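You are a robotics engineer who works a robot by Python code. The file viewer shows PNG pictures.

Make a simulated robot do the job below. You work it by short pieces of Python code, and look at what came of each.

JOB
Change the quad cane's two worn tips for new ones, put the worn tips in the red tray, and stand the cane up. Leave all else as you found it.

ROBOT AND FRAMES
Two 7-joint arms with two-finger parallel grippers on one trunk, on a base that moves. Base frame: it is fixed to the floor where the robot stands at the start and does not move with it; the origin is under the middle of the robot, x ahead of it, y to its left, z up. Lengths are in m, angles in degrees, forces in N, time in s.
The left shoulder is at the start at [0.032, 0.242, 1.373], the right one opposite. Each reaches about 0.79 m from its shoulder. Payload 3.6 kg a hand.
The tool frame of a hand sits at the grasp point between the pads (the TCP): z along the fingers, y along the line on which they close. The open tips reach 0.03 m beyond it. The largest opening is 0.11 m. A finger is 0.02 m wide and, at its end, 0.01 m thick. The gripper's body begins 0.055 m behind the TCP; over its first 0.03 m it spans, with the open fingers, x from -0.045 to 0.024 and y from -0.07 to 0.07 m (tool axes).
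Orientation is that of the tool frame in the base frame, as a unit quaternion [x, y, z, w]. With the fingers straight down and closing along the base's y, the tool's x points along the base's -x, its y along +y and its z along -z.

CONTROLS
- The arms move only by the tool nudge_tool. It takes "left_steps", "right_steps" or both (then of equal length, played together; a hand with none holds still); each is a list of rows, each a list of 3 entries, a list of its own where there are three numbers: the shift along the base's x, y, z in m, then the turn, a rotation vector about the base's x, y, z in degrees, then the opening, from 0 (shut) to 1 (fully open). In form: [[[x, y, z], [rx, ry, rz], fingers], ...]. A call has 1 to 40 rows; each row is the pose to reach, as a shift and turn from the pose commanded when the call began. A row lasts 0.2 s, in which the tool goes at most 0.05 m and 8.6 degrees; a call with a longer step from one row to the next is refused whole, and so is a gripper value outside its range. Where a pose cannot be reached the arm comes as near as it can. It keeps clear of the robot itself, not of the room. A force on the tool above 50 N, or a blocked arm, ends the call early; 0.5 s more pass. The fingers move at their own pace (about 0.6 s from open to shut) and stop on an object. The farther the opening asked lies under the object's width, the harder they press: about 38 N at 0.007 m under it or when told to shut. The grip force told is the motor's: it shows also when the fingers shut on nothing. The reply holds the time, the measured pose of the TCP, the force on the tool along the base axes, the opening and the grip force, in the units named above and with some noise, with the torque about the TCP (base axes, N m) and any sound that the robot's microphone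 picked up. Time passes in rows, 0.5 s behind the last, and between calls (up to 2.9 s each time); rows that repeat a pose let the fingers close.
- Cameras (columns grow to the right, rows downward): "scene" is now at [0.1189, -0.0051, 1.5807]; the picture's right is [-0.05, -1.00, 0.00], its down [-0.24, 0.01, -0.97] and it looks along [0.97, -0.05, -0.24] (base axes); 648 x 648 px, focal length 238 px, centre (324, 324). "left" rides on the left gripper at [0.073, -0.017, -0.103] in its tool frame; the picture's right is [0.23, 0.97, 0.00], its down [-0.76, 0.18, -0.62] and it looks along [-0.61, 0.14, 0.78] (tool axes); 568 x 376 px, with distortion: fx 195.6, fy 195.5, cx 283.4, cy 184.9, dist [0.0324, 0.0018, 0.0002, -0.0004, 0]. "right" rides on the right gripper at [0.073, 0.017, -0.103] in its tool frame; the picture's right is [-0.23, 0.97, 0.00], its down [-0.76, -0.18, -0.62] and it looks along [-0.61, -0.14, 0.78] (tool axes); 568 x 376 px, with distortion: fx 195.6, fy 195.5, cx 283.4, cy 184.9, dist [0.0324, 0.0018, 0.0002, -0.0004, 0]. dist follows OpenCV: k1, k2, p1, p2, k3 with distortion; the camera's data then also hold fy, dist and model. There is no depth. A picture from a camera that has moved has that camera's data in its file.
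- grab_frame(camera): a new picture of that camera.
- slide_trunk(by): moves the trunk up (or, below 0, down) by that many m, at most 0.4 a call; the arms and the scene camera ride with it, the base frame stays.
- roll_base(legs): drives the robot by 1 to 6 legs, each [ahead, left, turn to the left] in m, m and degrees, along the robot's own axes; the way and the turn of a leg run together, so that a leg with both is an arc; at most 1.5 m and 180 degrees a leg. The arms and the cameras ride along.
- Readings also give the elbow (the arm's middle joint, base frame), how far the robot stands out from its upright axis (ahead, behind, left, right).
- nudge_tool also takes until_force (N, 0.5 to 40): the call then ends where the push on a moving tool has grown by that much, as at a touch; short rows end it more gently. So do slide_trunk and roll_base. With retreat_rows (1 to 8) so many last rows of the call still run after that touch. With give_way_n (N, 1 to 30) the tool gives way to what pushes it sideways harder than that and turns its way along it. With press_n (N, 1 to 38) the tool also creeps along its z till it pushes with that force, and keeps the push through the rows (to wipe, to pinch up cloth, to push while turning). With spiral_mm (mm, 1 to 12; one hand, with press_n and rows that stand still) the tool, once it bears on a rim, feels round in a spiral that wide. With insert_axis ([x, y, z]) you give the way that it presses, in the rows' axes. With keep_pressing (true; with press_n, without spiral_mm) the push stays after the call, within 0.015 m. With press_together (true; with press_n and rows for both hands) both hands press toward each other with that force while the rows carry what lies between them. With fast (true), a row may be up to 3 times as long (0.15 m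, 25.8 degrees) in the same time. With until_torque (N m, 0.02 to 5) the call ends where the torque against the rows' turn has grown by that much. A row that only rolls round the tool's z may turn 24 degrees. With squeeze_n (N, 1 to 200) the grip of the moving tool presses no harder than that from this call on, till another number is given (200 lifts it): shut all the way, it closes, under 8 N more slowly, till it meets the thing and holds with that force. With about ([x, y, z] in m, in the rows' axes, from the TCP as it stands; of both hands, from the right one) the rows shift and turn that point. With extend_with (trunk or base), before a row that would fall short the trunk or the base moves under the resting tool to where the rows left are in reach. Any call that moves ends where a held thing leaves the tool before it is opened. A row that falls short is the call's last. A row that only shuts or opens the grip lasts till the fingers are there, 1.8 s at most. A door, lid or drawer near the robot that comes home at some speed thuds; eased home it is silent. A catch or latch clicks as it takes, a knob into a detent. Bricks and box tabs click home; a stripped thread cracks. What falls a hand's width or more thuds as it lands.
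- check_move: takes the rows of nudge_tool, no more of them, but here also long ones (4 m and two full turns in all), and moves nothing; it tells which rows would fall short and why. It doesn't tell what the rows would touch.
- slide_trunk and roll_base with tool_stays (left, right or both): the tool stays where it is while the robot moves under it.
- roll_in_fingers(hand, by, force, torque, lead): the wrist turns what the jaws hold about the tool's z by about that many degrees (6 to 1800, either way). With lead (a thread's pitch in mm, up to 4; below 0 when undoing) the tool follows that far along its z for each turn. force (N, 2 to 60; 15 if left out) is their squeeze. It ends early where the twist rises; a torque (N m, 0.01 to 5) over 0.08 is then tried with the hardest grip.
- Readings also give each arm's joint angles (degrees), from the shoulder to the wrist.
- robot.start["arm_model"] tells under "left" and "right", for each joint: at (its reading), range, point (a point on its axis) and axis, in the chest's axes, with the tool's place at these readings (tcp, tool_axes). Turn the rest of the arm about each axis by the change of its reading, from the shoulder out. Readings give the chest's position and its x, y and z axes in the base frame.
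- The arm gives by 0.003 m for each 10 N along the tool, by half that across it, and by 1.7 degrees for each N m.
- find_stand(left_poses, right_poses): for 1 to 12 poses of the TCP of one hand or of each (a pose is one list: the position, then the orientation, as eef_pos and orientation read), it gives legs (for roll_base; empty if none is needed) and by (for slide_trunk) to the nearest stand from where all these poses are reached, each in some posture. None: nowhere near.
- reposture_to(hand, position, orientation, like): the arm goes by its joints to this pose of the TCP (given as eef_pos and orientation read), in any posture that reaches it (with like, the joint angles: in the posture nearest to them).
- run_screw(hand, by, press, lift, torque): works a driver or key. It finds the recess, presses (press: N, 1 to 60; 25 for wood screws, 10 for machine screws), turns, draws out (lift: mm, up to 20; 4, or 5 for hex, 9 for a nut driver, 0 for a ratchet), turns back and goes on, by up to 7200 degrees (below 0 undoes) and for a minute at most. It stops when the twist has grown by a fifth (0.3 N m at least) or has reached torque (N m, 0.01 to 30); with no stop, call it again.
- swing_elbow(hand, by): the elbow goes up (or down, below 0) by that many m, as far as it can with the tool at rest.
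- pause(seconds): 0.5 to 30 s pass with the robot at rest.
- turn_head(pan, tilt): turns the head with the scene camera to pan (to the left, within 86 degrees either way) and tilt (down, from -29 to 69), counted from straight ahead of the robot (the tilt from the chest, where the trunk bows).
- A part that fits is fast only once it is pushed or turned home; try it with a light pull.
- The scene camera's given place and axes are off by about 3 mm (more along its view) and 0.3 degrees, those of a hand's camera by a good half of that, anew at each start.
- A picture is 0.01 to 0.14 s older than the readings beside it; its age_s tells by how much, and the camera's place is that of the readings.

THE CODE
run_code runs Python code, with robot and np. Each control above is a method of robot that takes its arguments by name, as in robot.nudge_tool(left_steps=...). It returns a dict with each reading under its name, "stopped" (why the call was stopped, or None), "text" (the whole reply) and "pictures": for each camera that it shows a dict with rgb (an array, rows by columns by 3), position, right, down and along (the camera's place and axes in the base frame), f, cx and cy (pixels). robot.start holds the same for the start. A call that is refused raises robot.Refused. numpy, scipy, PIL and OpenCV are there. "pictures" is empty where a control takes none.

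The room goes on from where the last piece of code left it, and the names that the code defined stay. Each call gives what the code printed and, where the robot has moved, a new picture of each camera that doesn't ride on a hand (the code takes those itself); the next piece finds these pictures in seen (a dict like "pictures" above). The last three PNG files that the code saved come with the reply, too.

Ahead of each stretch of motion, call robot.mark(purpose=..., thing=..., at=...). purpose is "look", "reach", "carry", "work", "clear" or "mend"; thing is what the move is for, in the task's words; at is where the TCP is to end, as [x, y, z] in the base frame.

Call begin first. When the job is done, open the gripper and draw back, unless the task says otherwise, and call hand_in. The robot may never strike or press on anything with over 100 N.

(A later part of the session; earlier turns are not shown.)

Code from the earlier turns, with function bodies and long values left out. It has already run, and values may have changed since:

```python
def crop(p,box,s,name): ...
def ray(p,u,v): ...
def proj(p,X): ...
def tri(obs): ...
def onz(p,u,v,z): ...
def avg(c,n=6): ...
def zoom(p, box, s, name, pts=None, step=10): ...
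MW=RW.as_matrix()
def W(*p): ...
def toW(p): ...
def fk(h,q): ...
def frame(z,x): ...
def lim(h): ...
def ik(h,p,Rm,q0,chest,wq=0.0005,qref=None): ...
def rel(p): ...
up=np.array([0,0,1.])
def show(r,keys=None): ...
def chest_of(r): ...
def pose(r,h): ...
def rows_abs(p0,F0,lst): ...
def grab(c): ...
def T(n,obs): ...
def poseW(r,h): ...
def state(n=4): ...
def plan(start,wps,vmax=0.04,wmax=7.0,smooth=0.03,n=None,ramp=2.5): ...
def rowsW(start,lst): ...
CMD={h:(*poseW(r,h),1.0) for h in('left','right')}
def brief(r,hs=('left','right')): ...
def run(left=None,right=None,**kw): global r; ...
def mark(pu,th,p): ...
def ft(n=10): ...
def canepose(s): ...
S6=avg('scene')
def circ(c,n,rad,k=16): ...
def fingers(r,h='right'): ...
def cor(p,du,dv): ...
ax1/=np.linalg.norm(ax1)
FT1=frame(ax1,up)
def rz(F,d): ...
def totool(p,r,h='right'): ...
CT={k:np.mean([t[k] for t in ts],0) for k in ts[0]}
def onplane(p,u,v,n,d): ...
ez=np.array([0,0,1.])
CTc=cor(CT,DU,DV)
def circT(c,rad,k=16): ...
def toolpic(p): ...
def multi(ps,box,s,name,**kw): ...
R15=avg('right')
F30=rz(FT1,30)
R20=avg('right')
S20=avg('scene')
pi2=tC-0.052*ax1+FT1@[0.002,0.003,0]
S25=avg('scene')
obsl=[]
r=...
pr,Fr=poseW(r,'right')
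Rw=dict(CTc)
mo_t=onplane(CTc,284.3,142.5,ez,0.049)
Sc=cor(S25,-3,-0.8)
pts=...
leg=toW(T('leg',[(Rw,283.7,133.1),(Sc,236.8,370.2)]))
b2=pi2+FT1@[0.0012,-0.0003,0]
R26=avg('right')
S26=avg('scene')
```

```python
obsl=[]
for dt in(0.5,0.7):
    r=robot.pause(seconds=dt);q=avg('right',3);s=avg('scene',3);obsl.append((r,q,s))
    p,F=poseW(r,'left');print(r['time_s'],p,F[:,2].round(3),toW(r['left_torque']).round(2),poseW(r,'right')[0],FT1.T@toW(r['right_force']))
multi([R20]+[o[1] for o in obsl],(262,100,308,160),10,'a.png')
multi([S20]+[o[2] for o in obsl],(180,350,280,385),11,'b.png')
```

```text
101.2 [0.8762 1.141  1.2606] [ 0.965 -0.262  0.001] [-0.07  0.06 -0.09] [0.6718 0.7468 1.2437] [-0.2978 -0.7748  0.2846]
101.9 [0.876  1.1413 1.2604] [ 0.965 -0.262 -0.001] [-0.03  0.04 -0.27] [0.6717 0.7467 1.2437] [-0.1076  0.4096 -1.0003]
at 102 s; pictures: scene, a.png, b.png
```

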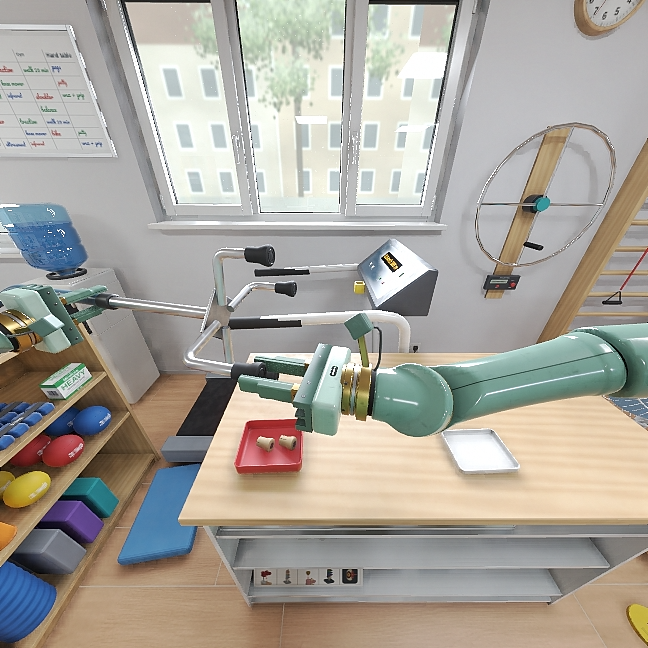

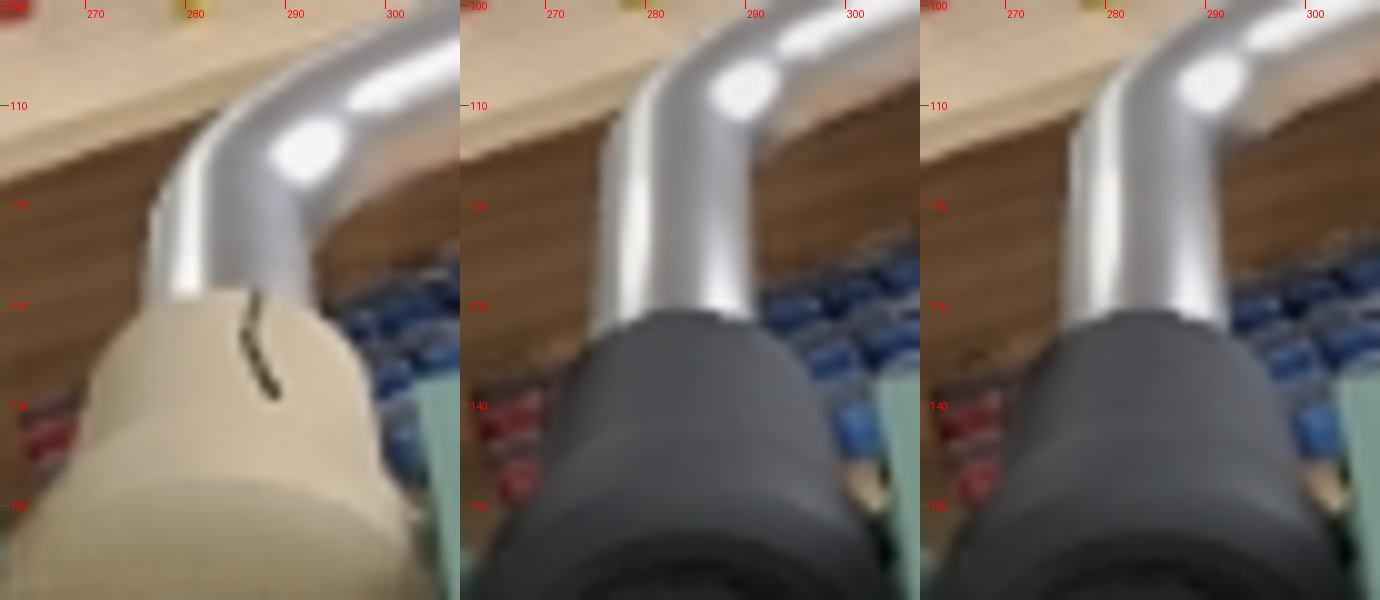

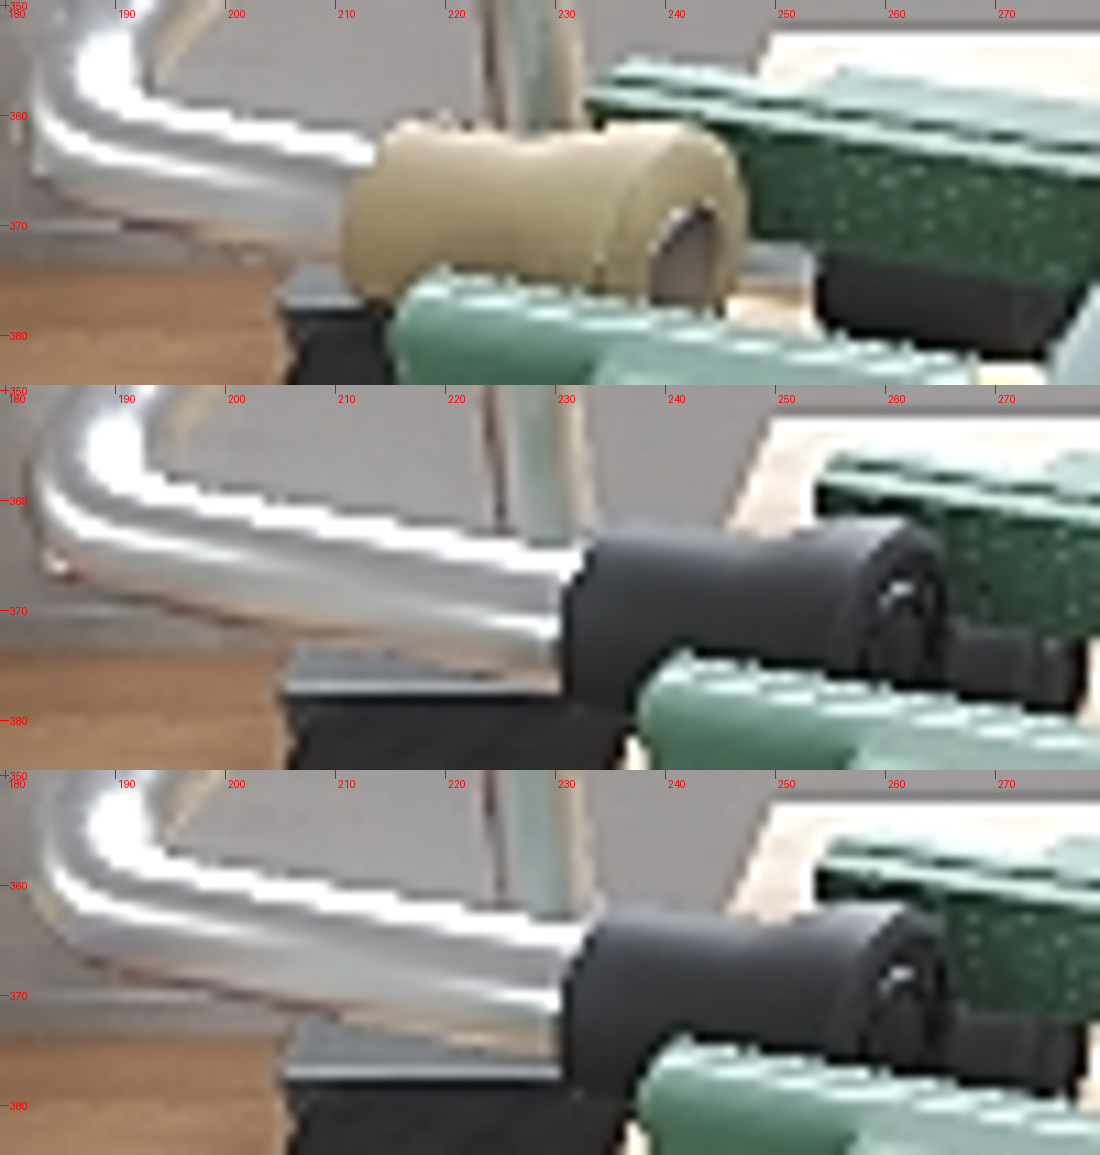

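```python
CMD['right']=(b2+0.022*ax1,FT1,0)
run(right=[(b2+d*ax1,FT1,0) for d in(0.0228,0.0235,0.0242,0.025,0.026,0.027,0.0285,0.030)],until_force=7)
R26=avg('right');S26=avg('scene')
print('depth',FT1.T@(poseW(r,'right')[0]-b2))
multi([R20,R26],(255,90,315,195),8,'a.png')
multi([S25,S26],(180,345,290,395),10,'b.png')
```

```text
t 103.8 stopped: stopped in row 7 (right hand): the force on the tool changed by as much as was asked; the commanded pose now lies on the row's line, as far along as the tool got
left p [0.8775 1.1452 1.262 ] z [ 0.969 -0.248 -0.005] F [ 0.1  1.3 -8.2] T [-0.06  0.02 -0.21] gap 0.0244 38.0 q [70.7, 84.1, -67.6, 97.4, 20.0, 1.5, 157.1] elb [0.4  1.23 1.27]
right p [0.6729 0.7483 1.244 ] z [ 0.245  0.969 -0.016] F [-0.2 -0.2  0.2] T [-0.01 -0.01  0.06] gap 0.0316 38.2 q [103.9, 34.1, -107.2, 128.6, -31.8, -24.9, -44.4] elb [0.61 0.28 1.32]
  > right joints allow a turn about the tool's z of: [340.0, -180.0]
  > stopped in row 7 (right hand): the force on the tool changed by as much as was asked; the commanded pose now lies on the row's line, as far along as the tool got
depth [0.     0.0004 0.0235]
at 104 s; pictures: scene, a.png, b.png
```

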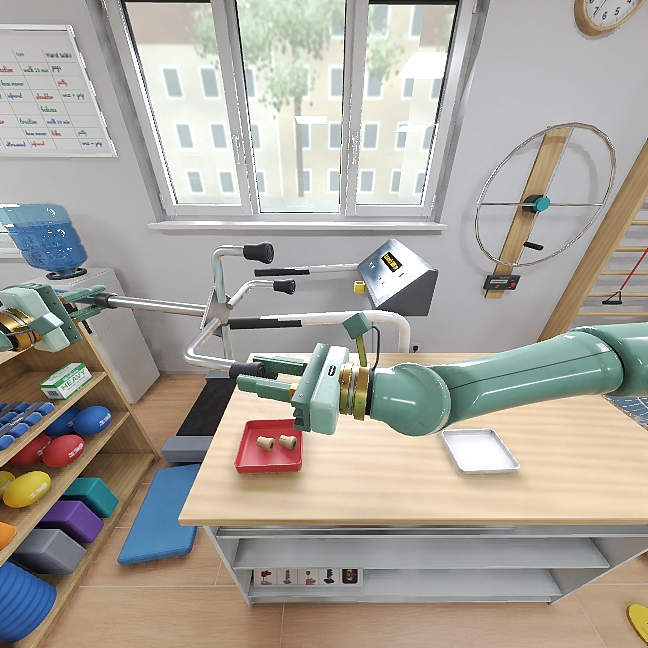

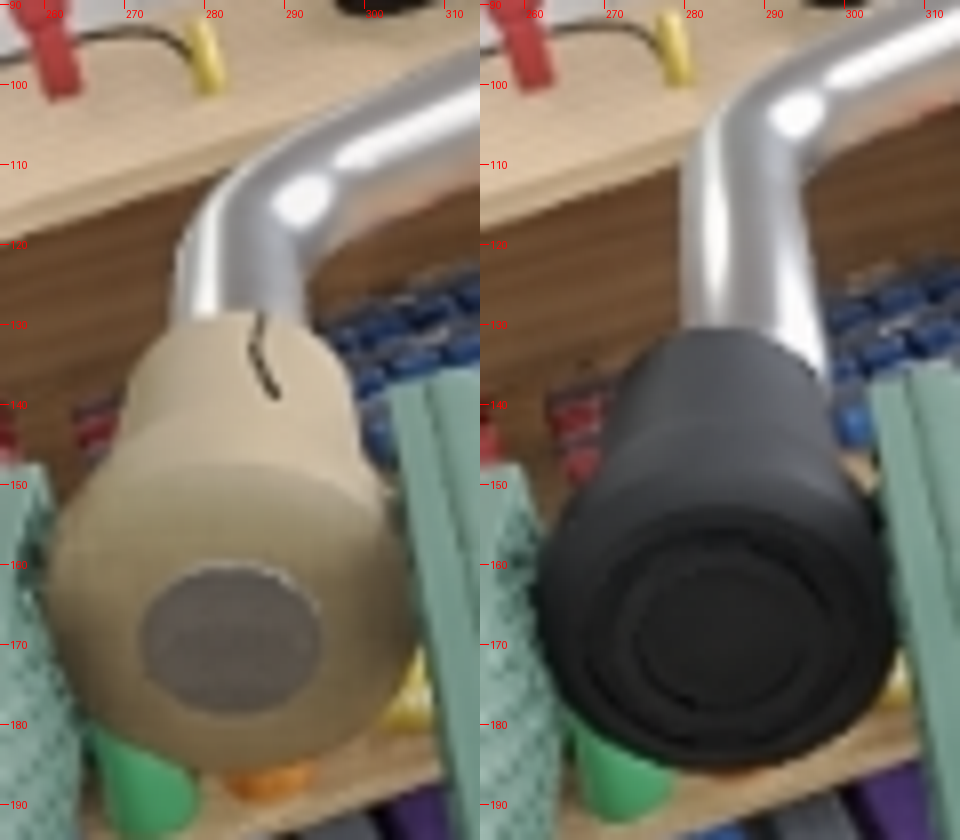

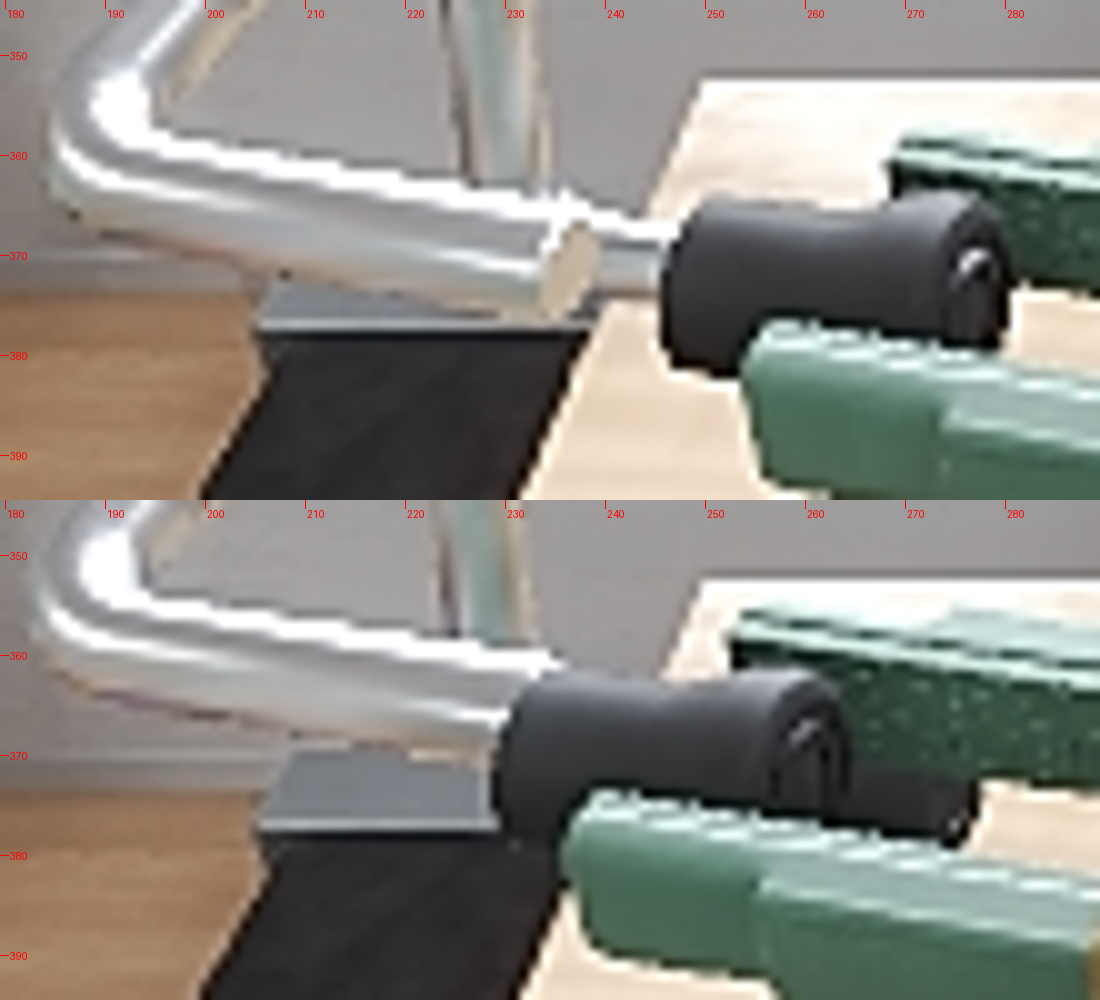

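```python
obsl=[]
for dt in(0.5,0.8,0.8,0.8):
    r=robot.pause(seconds=dt);q=grab('right');s=grab('scene');obsl.append((r,q,s))
    p,F=poseW(r,'left');print(r['time_s'],p,F[:,2].round(3),F[:,0].round(3),toW(r['left_torque']).round(2),poseW(r,'right')[0],FT1.T@toW(r['right_force']),r['left_joint angles'])
multi([o[1] for o in obsl],(266,100,304,160),9,'a.png')
multi([o[2] for o in obsl],(180,350,280,382),9,'b.png')
```

```text
104.3 [0.8766 1.1444 1.2606] [ 0.965 -0.261 -0.003] [-0.261 -0.965  0.004] [-0.07  0.05 -0.14] [0.673  0.7481 1.2439] [-0.4082 -0.007  -1.0786] [70.9, 84.2, -68.0, 97.2, 19.7, 2.4, 156.9]
105.1 [0.8766 1.1444 1.2607] [ 0.965 -0.261 -0.003] [-0.261 -0.965  0.004] [-0.05  0.07 -0.07] [0.6727 0.7481 1.244 ] [-0.8002 -0.1389 -0.0208] [70.9, 84.2, -68.0, 97.2, 19.7, 2.4, 156.9]
105.9 [0.8766 1.1451 1.2609] [ 0.967 -0.255 -0.004] [-0.255 -0.967  0.003] [-0.08  0.1   0.22] [0.6723 0.7481 1.2441] [-0.1011  0.0268 -0.1381] [70.6, 84.2, -67.6, 97.3, 19.8, 2.0, 156.9]
106.7 [0.8775 1.1461 1.2613] [ 0.969 -0.248 -0.004] [-0.248 -0.969  0.005] [-0.1   0.1   0.28] [0.6723 0.7481 1.2441] [-0.2989 -0.7479  0.1458] [70.4, 84.2, -67.3, 97.4, 20.0, 1.5, 156.9]
at 107 s; pictures: scene, a.png, b.png
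```

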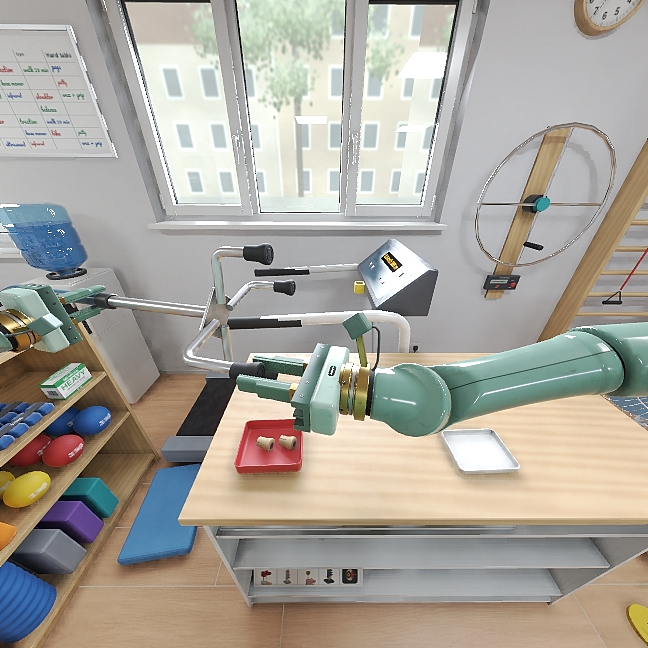

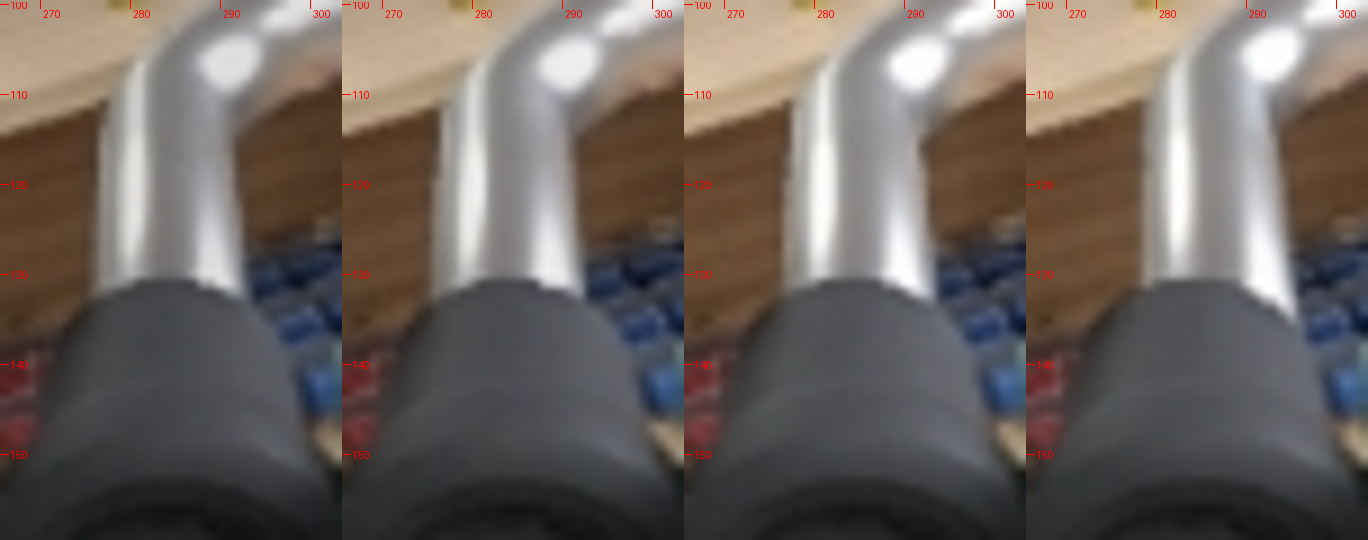

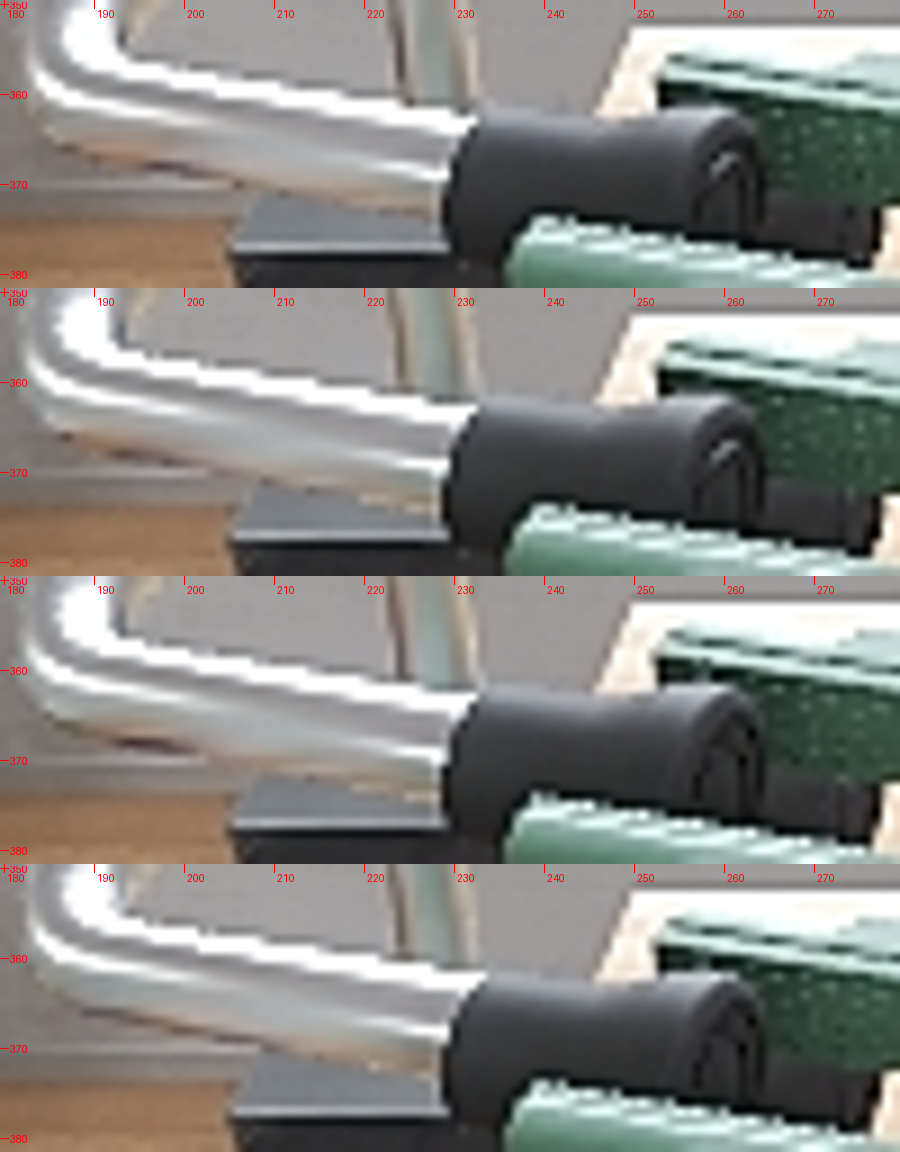

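```python
pr=poseW(r,'right')[0];CMD['right']=(pr,FT1,0)
b3=pr+FT1@[0.0012,0.0017,0]
mark('work','second new tip onto the leg',b3+0.03*ax1)
run(right=[(b3+d*ax1,FT1,0) for d in np.r_[0,np.linspace(0.0008,0.005,22),0.005,0.005]])
R27=avg('right');S27=avg('scene')
print('depth',FT1.T@(poseW(r,'right')[0]-b3),FT1.T@toW(r['right_mean force']))
multi([R20,R27],(262,100,308,160),10,'a.png')
multi([S20,S27],(180,350,280,385),11,'b.png')
```

```text
t 111.7 stopped: None
left p [0.8769 1.1445 1.2608] z [ 0.968 -0.252 -0.006] F [-0.3 -1.  -8.2] T [-0.07  0.08  0.03] gap 0.0244 38.1 q [70.3, 84.2, -67.2, 97.4, 20.0, 1.7, 156.9] elb [0.4  1.23 1.27]
right p [0.6759 0.7546 1.2457] z [ 0.245  0.969 -0.016] F [ 0.5  0.3 -0.2] T [ 0.01 -0.    0.02] gap 0.0316 38.0 q [104.0, 33.2, -107.0, 127.7, -31.4, -24.9, -44.4] elb [0.61 0.29 1.32]
  > left_mean force: [-0.07, 0.02, -8.33]
  > right_mean force: [-0.48, -0.09, 0.0]
  > right joints allow a turn about the tool's z of: [340.0, -190.0]
depth [0.0005 0.0002 0.0071] [-0.0034 -0.1943 -0.448 ]
at 112 s; pictures: scene, a.png, b.png
```

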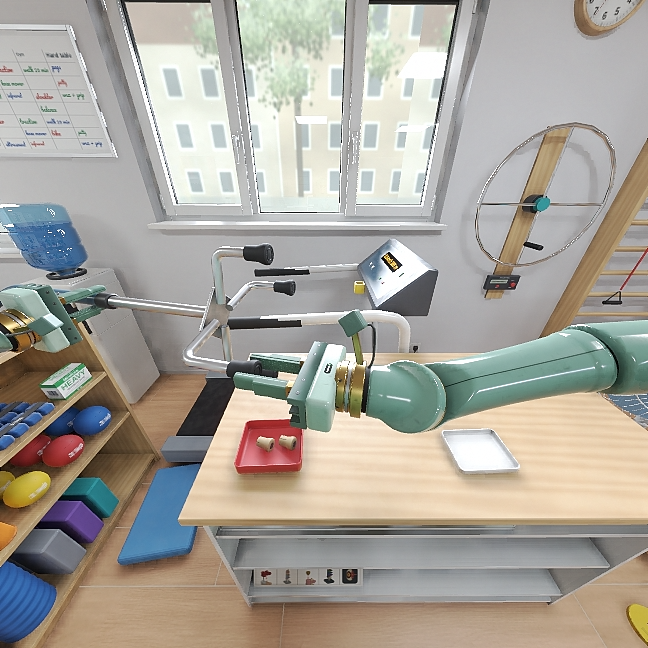

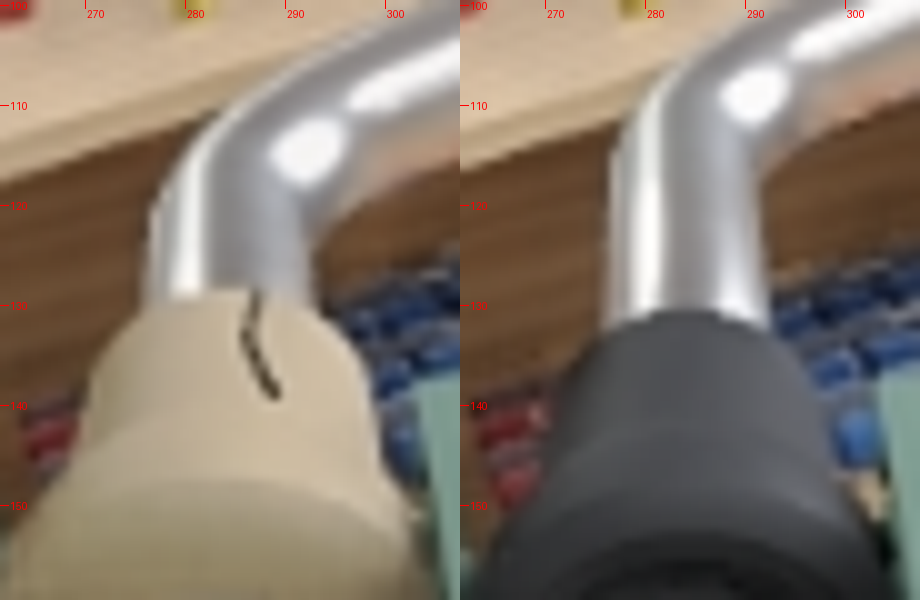

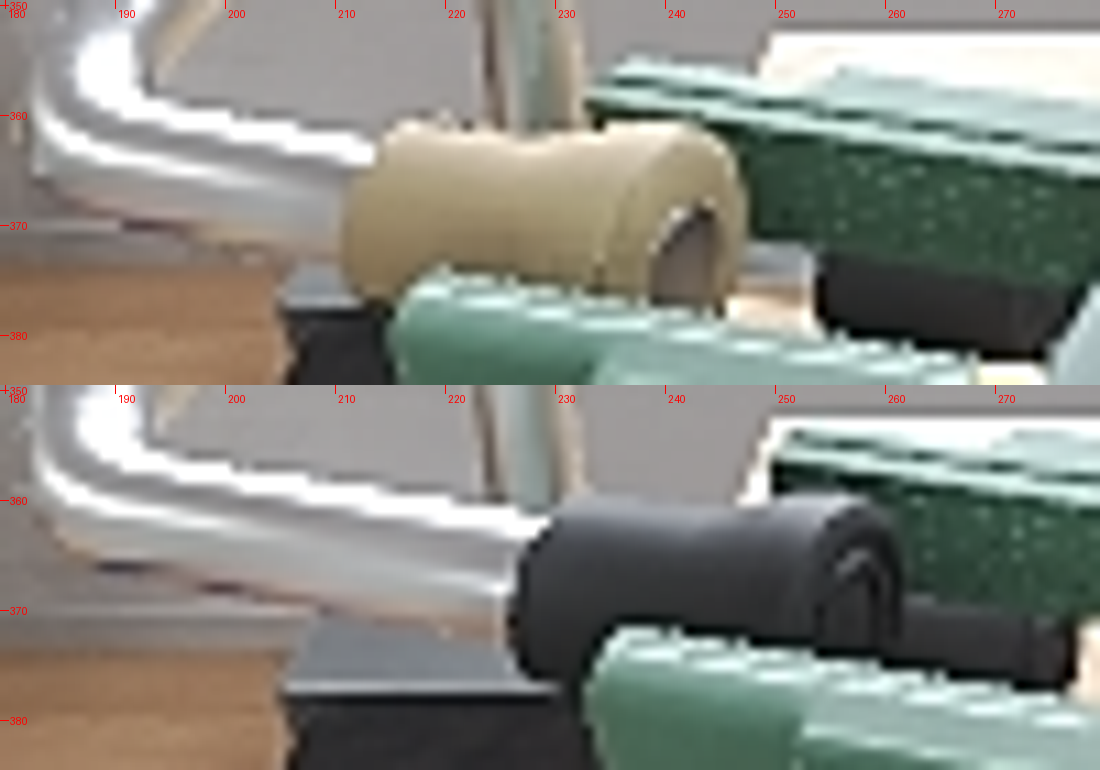

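```python
b4=poseW(r,'right')[0];CMD['right']=(b4,FT1,0)
run(right=[(b4+d*ax1,FT1,0) for d in(0.002,0.005,0.008)],until_force=6)
if r['stopped'] is None and abs(toW(r['right_force'])@ax1)<4:
    ds=[0.012,0.016,0.019,0.022,0.025,0.027,0.029,0.031,0.033,0.035,0.037,0.039,0.041,0.043]
    run(right=[(b4+d*ax1,rz(FT1,30*(i+1)/len(ds)),0) for i,d in enumerate(ds)],until_force=30)
R28=avg('right',3);S28=avg('scene',3)
print('depth',FT1.T@(poseW(r,'right')[0]-b4))
multi([R20,R28],(255,90,315,195),8,'a.png')
multi([S20,S28],(170,345,280,390),10,'b.png')
```

```text
t 112.8 stopped: None
left p [0.876  1.1449 1.2608] z [ 0.968 -0.252 -0.005] F [ 1.9  4.9 -7.6] T [-0.05  0.05 -0.15] gap 0.0244 37.7 q [70.6, 84.2, -67.7, 97.1, 19.8, 2.1, 156.8] elb [0.41 1.23 1.27]
right p [0.6773 0.7608 1.2459] z [ 0.239  0.971 -0.014] F [-1.3 -4.5 -0.4] T [-0.04  0.04  0.04] gap 0.0316 38.3 q [104.0, 31.8, -107.0, 126.8, -30.8, -25.3, -44.5] elb [0.62 0.3  1.32]
  > right joints allow a turn about the tool's z of: [340.0, -190.0]
depth [ 0.0002 -0.0002  0.0064]
at 113 s; pictures: scene, a.png, b.png
```

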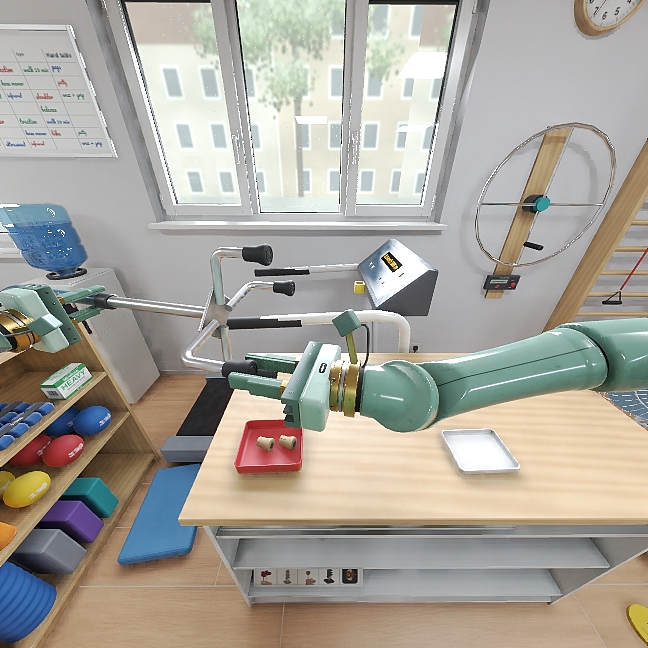

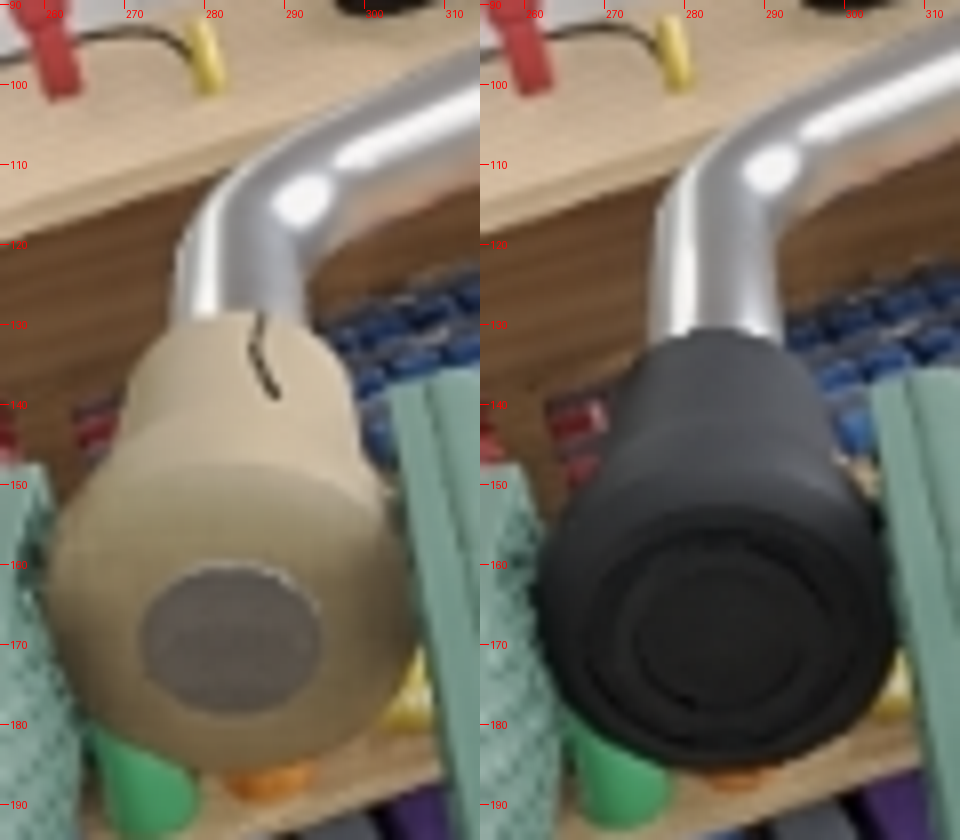

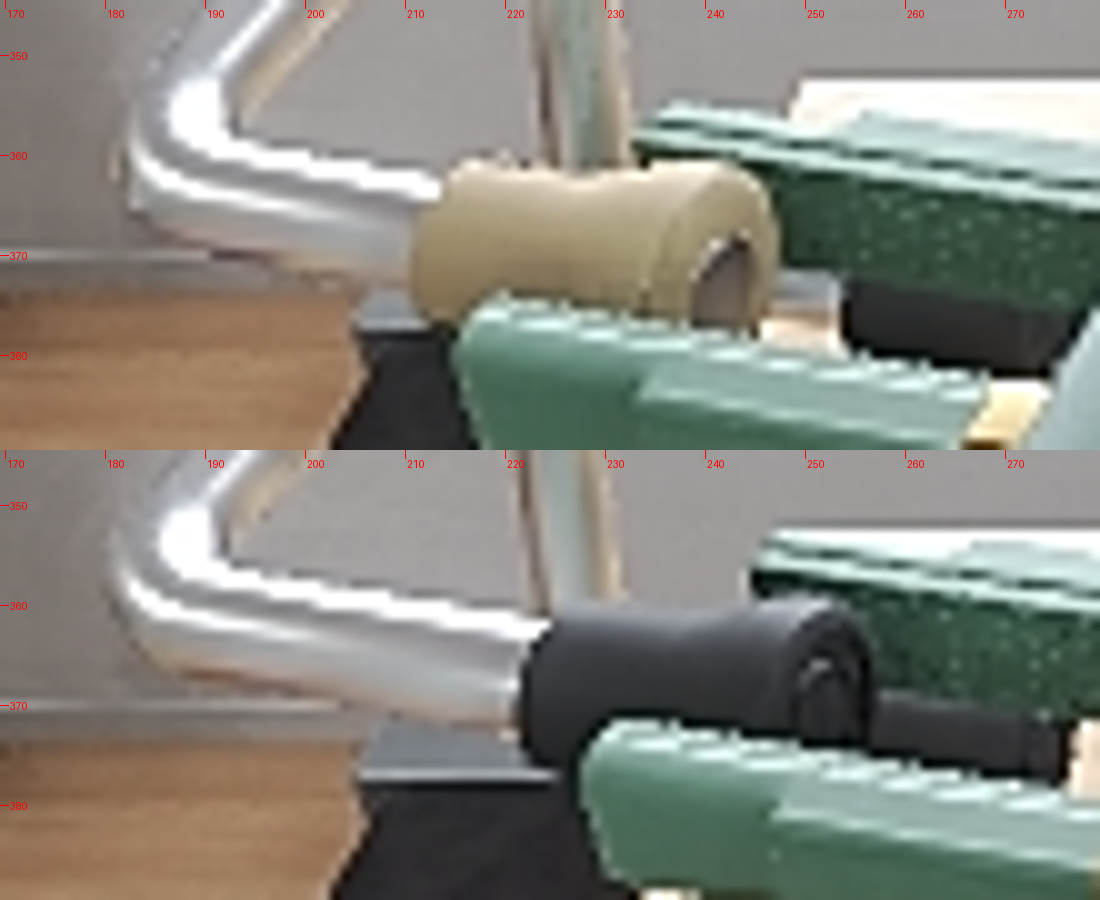

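```python
ds=[0.012,0.016,0.019,0.022,0.025,0.027,0.029,0.031,0.033,0.035,0.037,0.039,0.041,0.043]
run(right=[(b4+d*ax1,rz(FT1,30*(i+1)/len(ds)),0) for i,d in enumerate(ds)],until_force=30)
R28=avg('right',3);S28=avg('scene',3)
print('depth',FT1.T@(poseW(r,'right')[0]-b4))
multi([R20,R28],(255,90,315,195),8,'a.png')
multi([S20,S28],(170,345,280,390),10,'b.png')
```

```text
t 116.0 stopped: None
left p [0.8779 1.1524 1.2599] z [ 0.973 -0.231 -0.005] F [13.5 22.7 -6.9] T [0.07 0.13 0.19] gap 0.0248 37.8 q [68.6, 84.0, -65.4, 96.4, 20.1, 1.3, 156.1] elb [0.41 1.23 1.27]
right p [0.6813 0.789  1.2468] z [ 0.23   0.973 -0.008] F [-13.3 -23.   -0.2] T [ 0.   -0.08  0.21] gap 0.0316 38.2 q [96.3, 27.7, -98.9, 122.4, -19.1, -21.8, -31.7] elb [0.63 0.32 1.29]
  > right joints allow a turn about the tool's z of: [320.0, -220.0]
  > heard: snap
depth [ 0.0014 -0.003   0.0348]
at 116 s; pictures: scene, a.png, b.png
```

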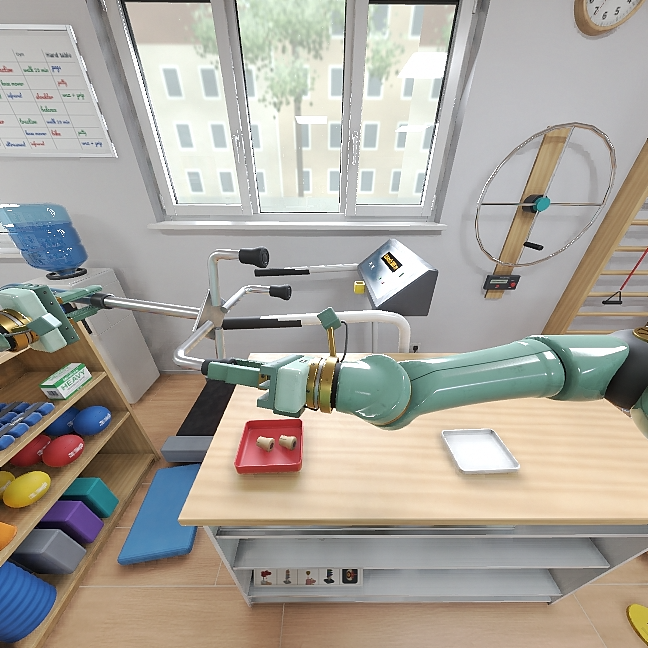

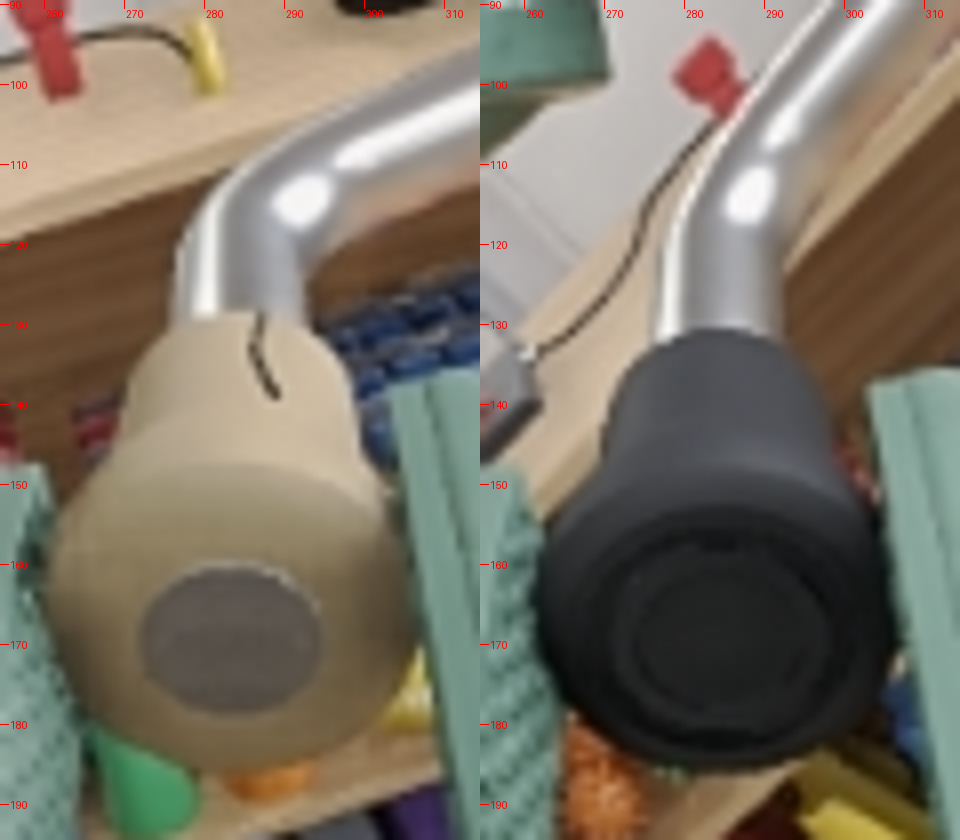

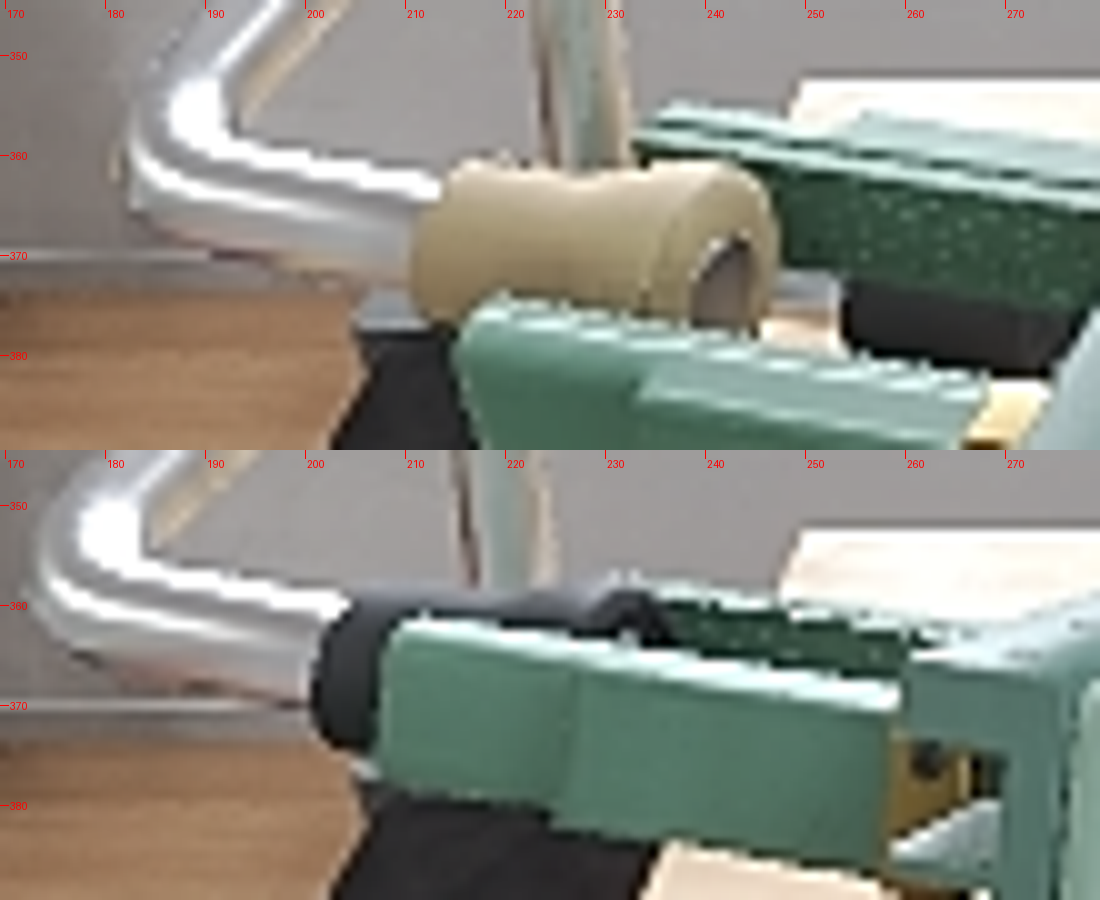

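```python
mark('work','second new tip, light pull',b4+0.018*ax1)
run(right=[(b4+d*ax1,F30,0) for d in(0.037,0.03,0.024,0.0185,0.0185,0.0185)])
print('depth',FT1.T@(poseW(r,'right')[0]-b4),FT1.T@toW(r['right_mean force']))
R29=avg('right',3);S29=avg('scene',3)
multi([R28,R29],(255,90,315,195),8,'a.png')
multi([S20,S29],(170,345,280,390),10,'b.png')
```

```text
t 117.3 stopped: None
left p [0.8762 1.1415 1.2628] z [ 0.967 -0.254 -0.001] F [ -5.   -9.1 -10.4] T [ 0.17 -0.07  0.18] gap 0.0244 38.5 q [67.1, 84.0, -63.6, 97.9, 20.5, 1.2, 155.8] elb [0.4  1.23 1.27]
right p [0.6825 0.7748 1.2456] z [ 0.241  0.97  -0.004] F [4.6 8.9 1.5] T [ 0.08 -0.05 -0.06] gap 0.0316 38.1 q [95.8, 30.5, -98.7, 124.2, -19.5, -21.7, -31.9] elb [0.62 0.3  1.29]
  > left_mean force: [-9.5, -3.43, -9.39]
  > right_mean force: [9.1, 4.03, 0.96]
  > right joints allow a turn about the tool's z of: [310.0, -220.0]
depth [0.0001 0.0015 0.0212] [1.0344 1.7579 9.7884]
at 117 s; pictures: scene, a.png, b.png
```

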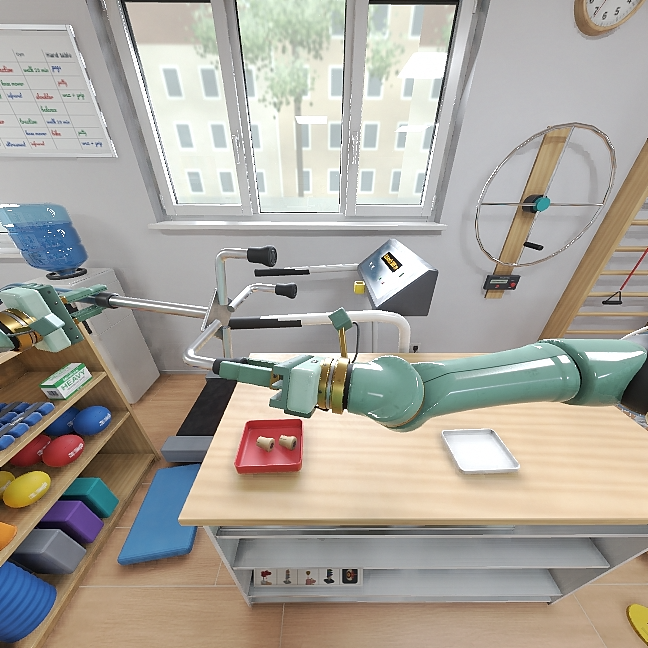

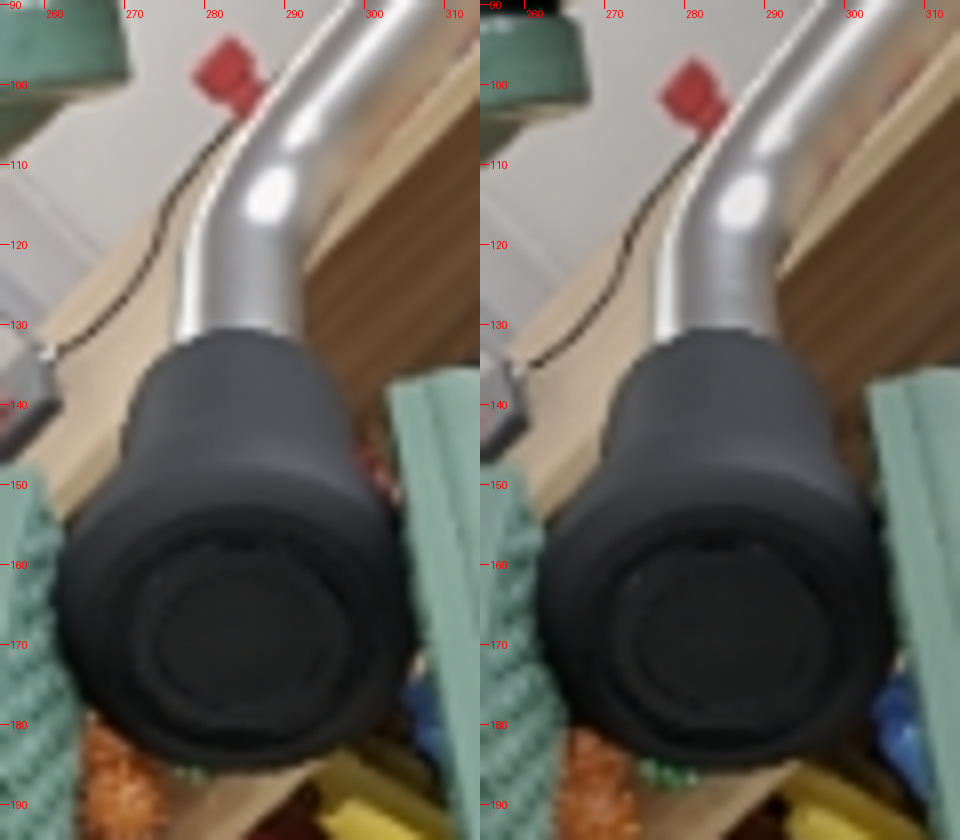

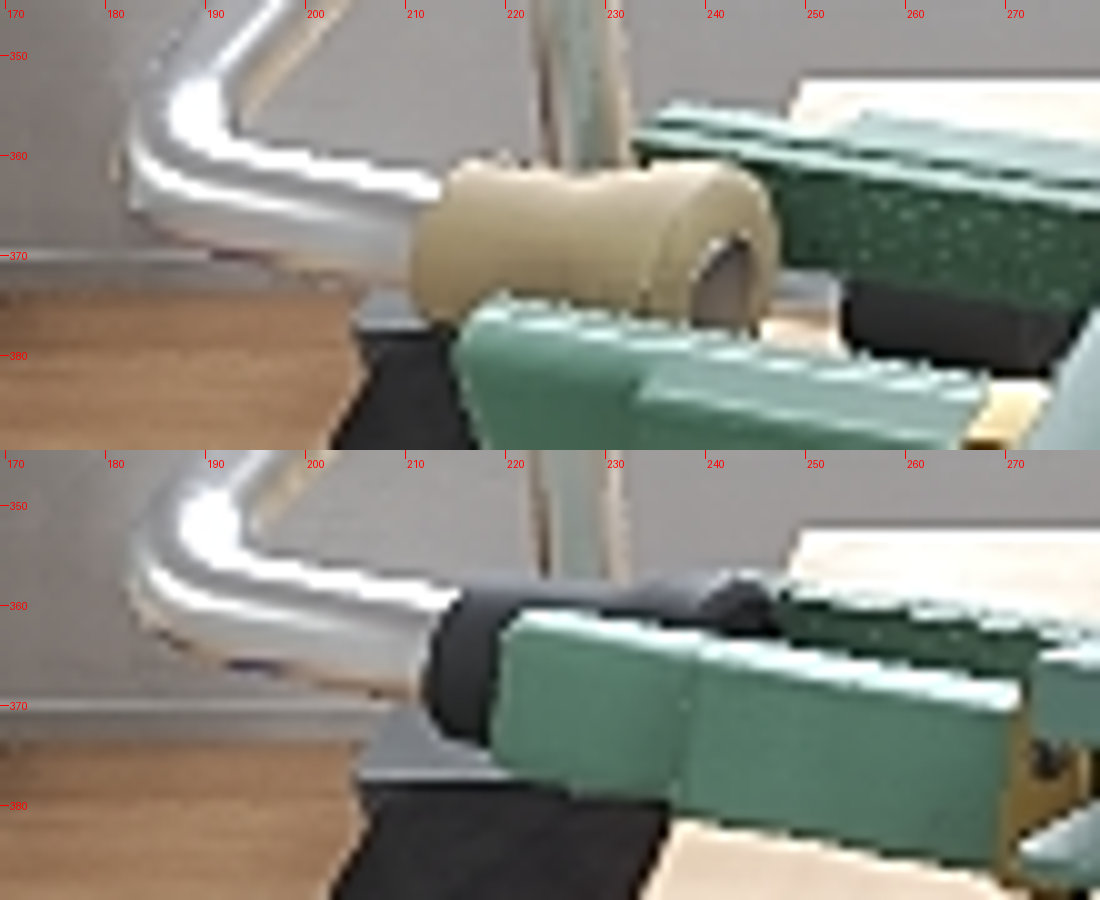

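```python
pn=b4+0.0255*ax1
home=np.array([0.68,0.32,1.19])
mark('clear','second new tip',home)
run(right=[(pn,F30,0),(pn,F30,0.46),(pn,F30,0.5)])
l=plan(CMD['right'],[(pn-0.08*ax1,rz(FT1,25),0.55),(home,frame([0.75,0.66,0],up),1.0)],vmax=0.042,smooth=0.02)
t=robot.check_move(right_steps=rowsW(CMD['right'],l))['text'];print(t)
if t.startswith('every row'): run(right=l)
S30=avg('scene');L30=avg('left',3)
multi([S6,S30],(175,235,305,395),5,'a.png')
zoom(L30,(130,0,430,260),3,'b.png',step=20)
```

```text
t 118.6 stopped: None
left p [0.8765 1.1435 1.2604] z [ 0.966 -0.257  0.   ] F [-0.5 -1.1 -9.1] T [ 0.01 -0.    0.02] gap 0.0244 37.5 q [67.9, 84.1, -64.8, 97.3, 20.2, 2.1, 156.0] elb [0.4  1.23 1.27]
right p [0.6827 0.7776 1.2458] z [ 0.245  0.969 -0.013] F [ 0.7 -1.  -0.7] T [0.02 0.04 0.  ] gap 0.0551 0.2 q [97.0, 29.6, -99.4, 124.0, -18.1, -22.4, -31.9] elb [0.62 0.31 1.29]
  > left_mean force: [0.07, 0.06, -8.44]
  > right_mean force: [-0.25, -0.2, -0.42]
  > right joints allow a turn about the tool's z of: [320.0, -220.0]
every row is in reach
t 122.5 stopped: None
left p [0.8766 1.1434 1.2606] z [ 0.969 -0.247 -0.   ] F [ 0.4  0.3 -9.2] T [0.02 0.04 0.01] gap 0.0244 37.8 q [67.8, 84.1, -64.5, 97.6, 20.5, 1.3, 156.1] elb [0.4  1.23 1.27]
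right p [0.6794 0.3192 1.1901] z [ 0.75   0.662 -0.003] F [0.3 0.1 0.2] T [-0.01  0.   -0.02] gap 0.1088 0.1 q [-35.8, 55.5, 41.4, 125.7, -51.6, 38.7, -78.5] elb [0.25 0.17 1.14]
  > right joints allow a turn about the tool's z of: [290.0, -100.0]
at 123 s; pictures: scene, a.png, b.png
```

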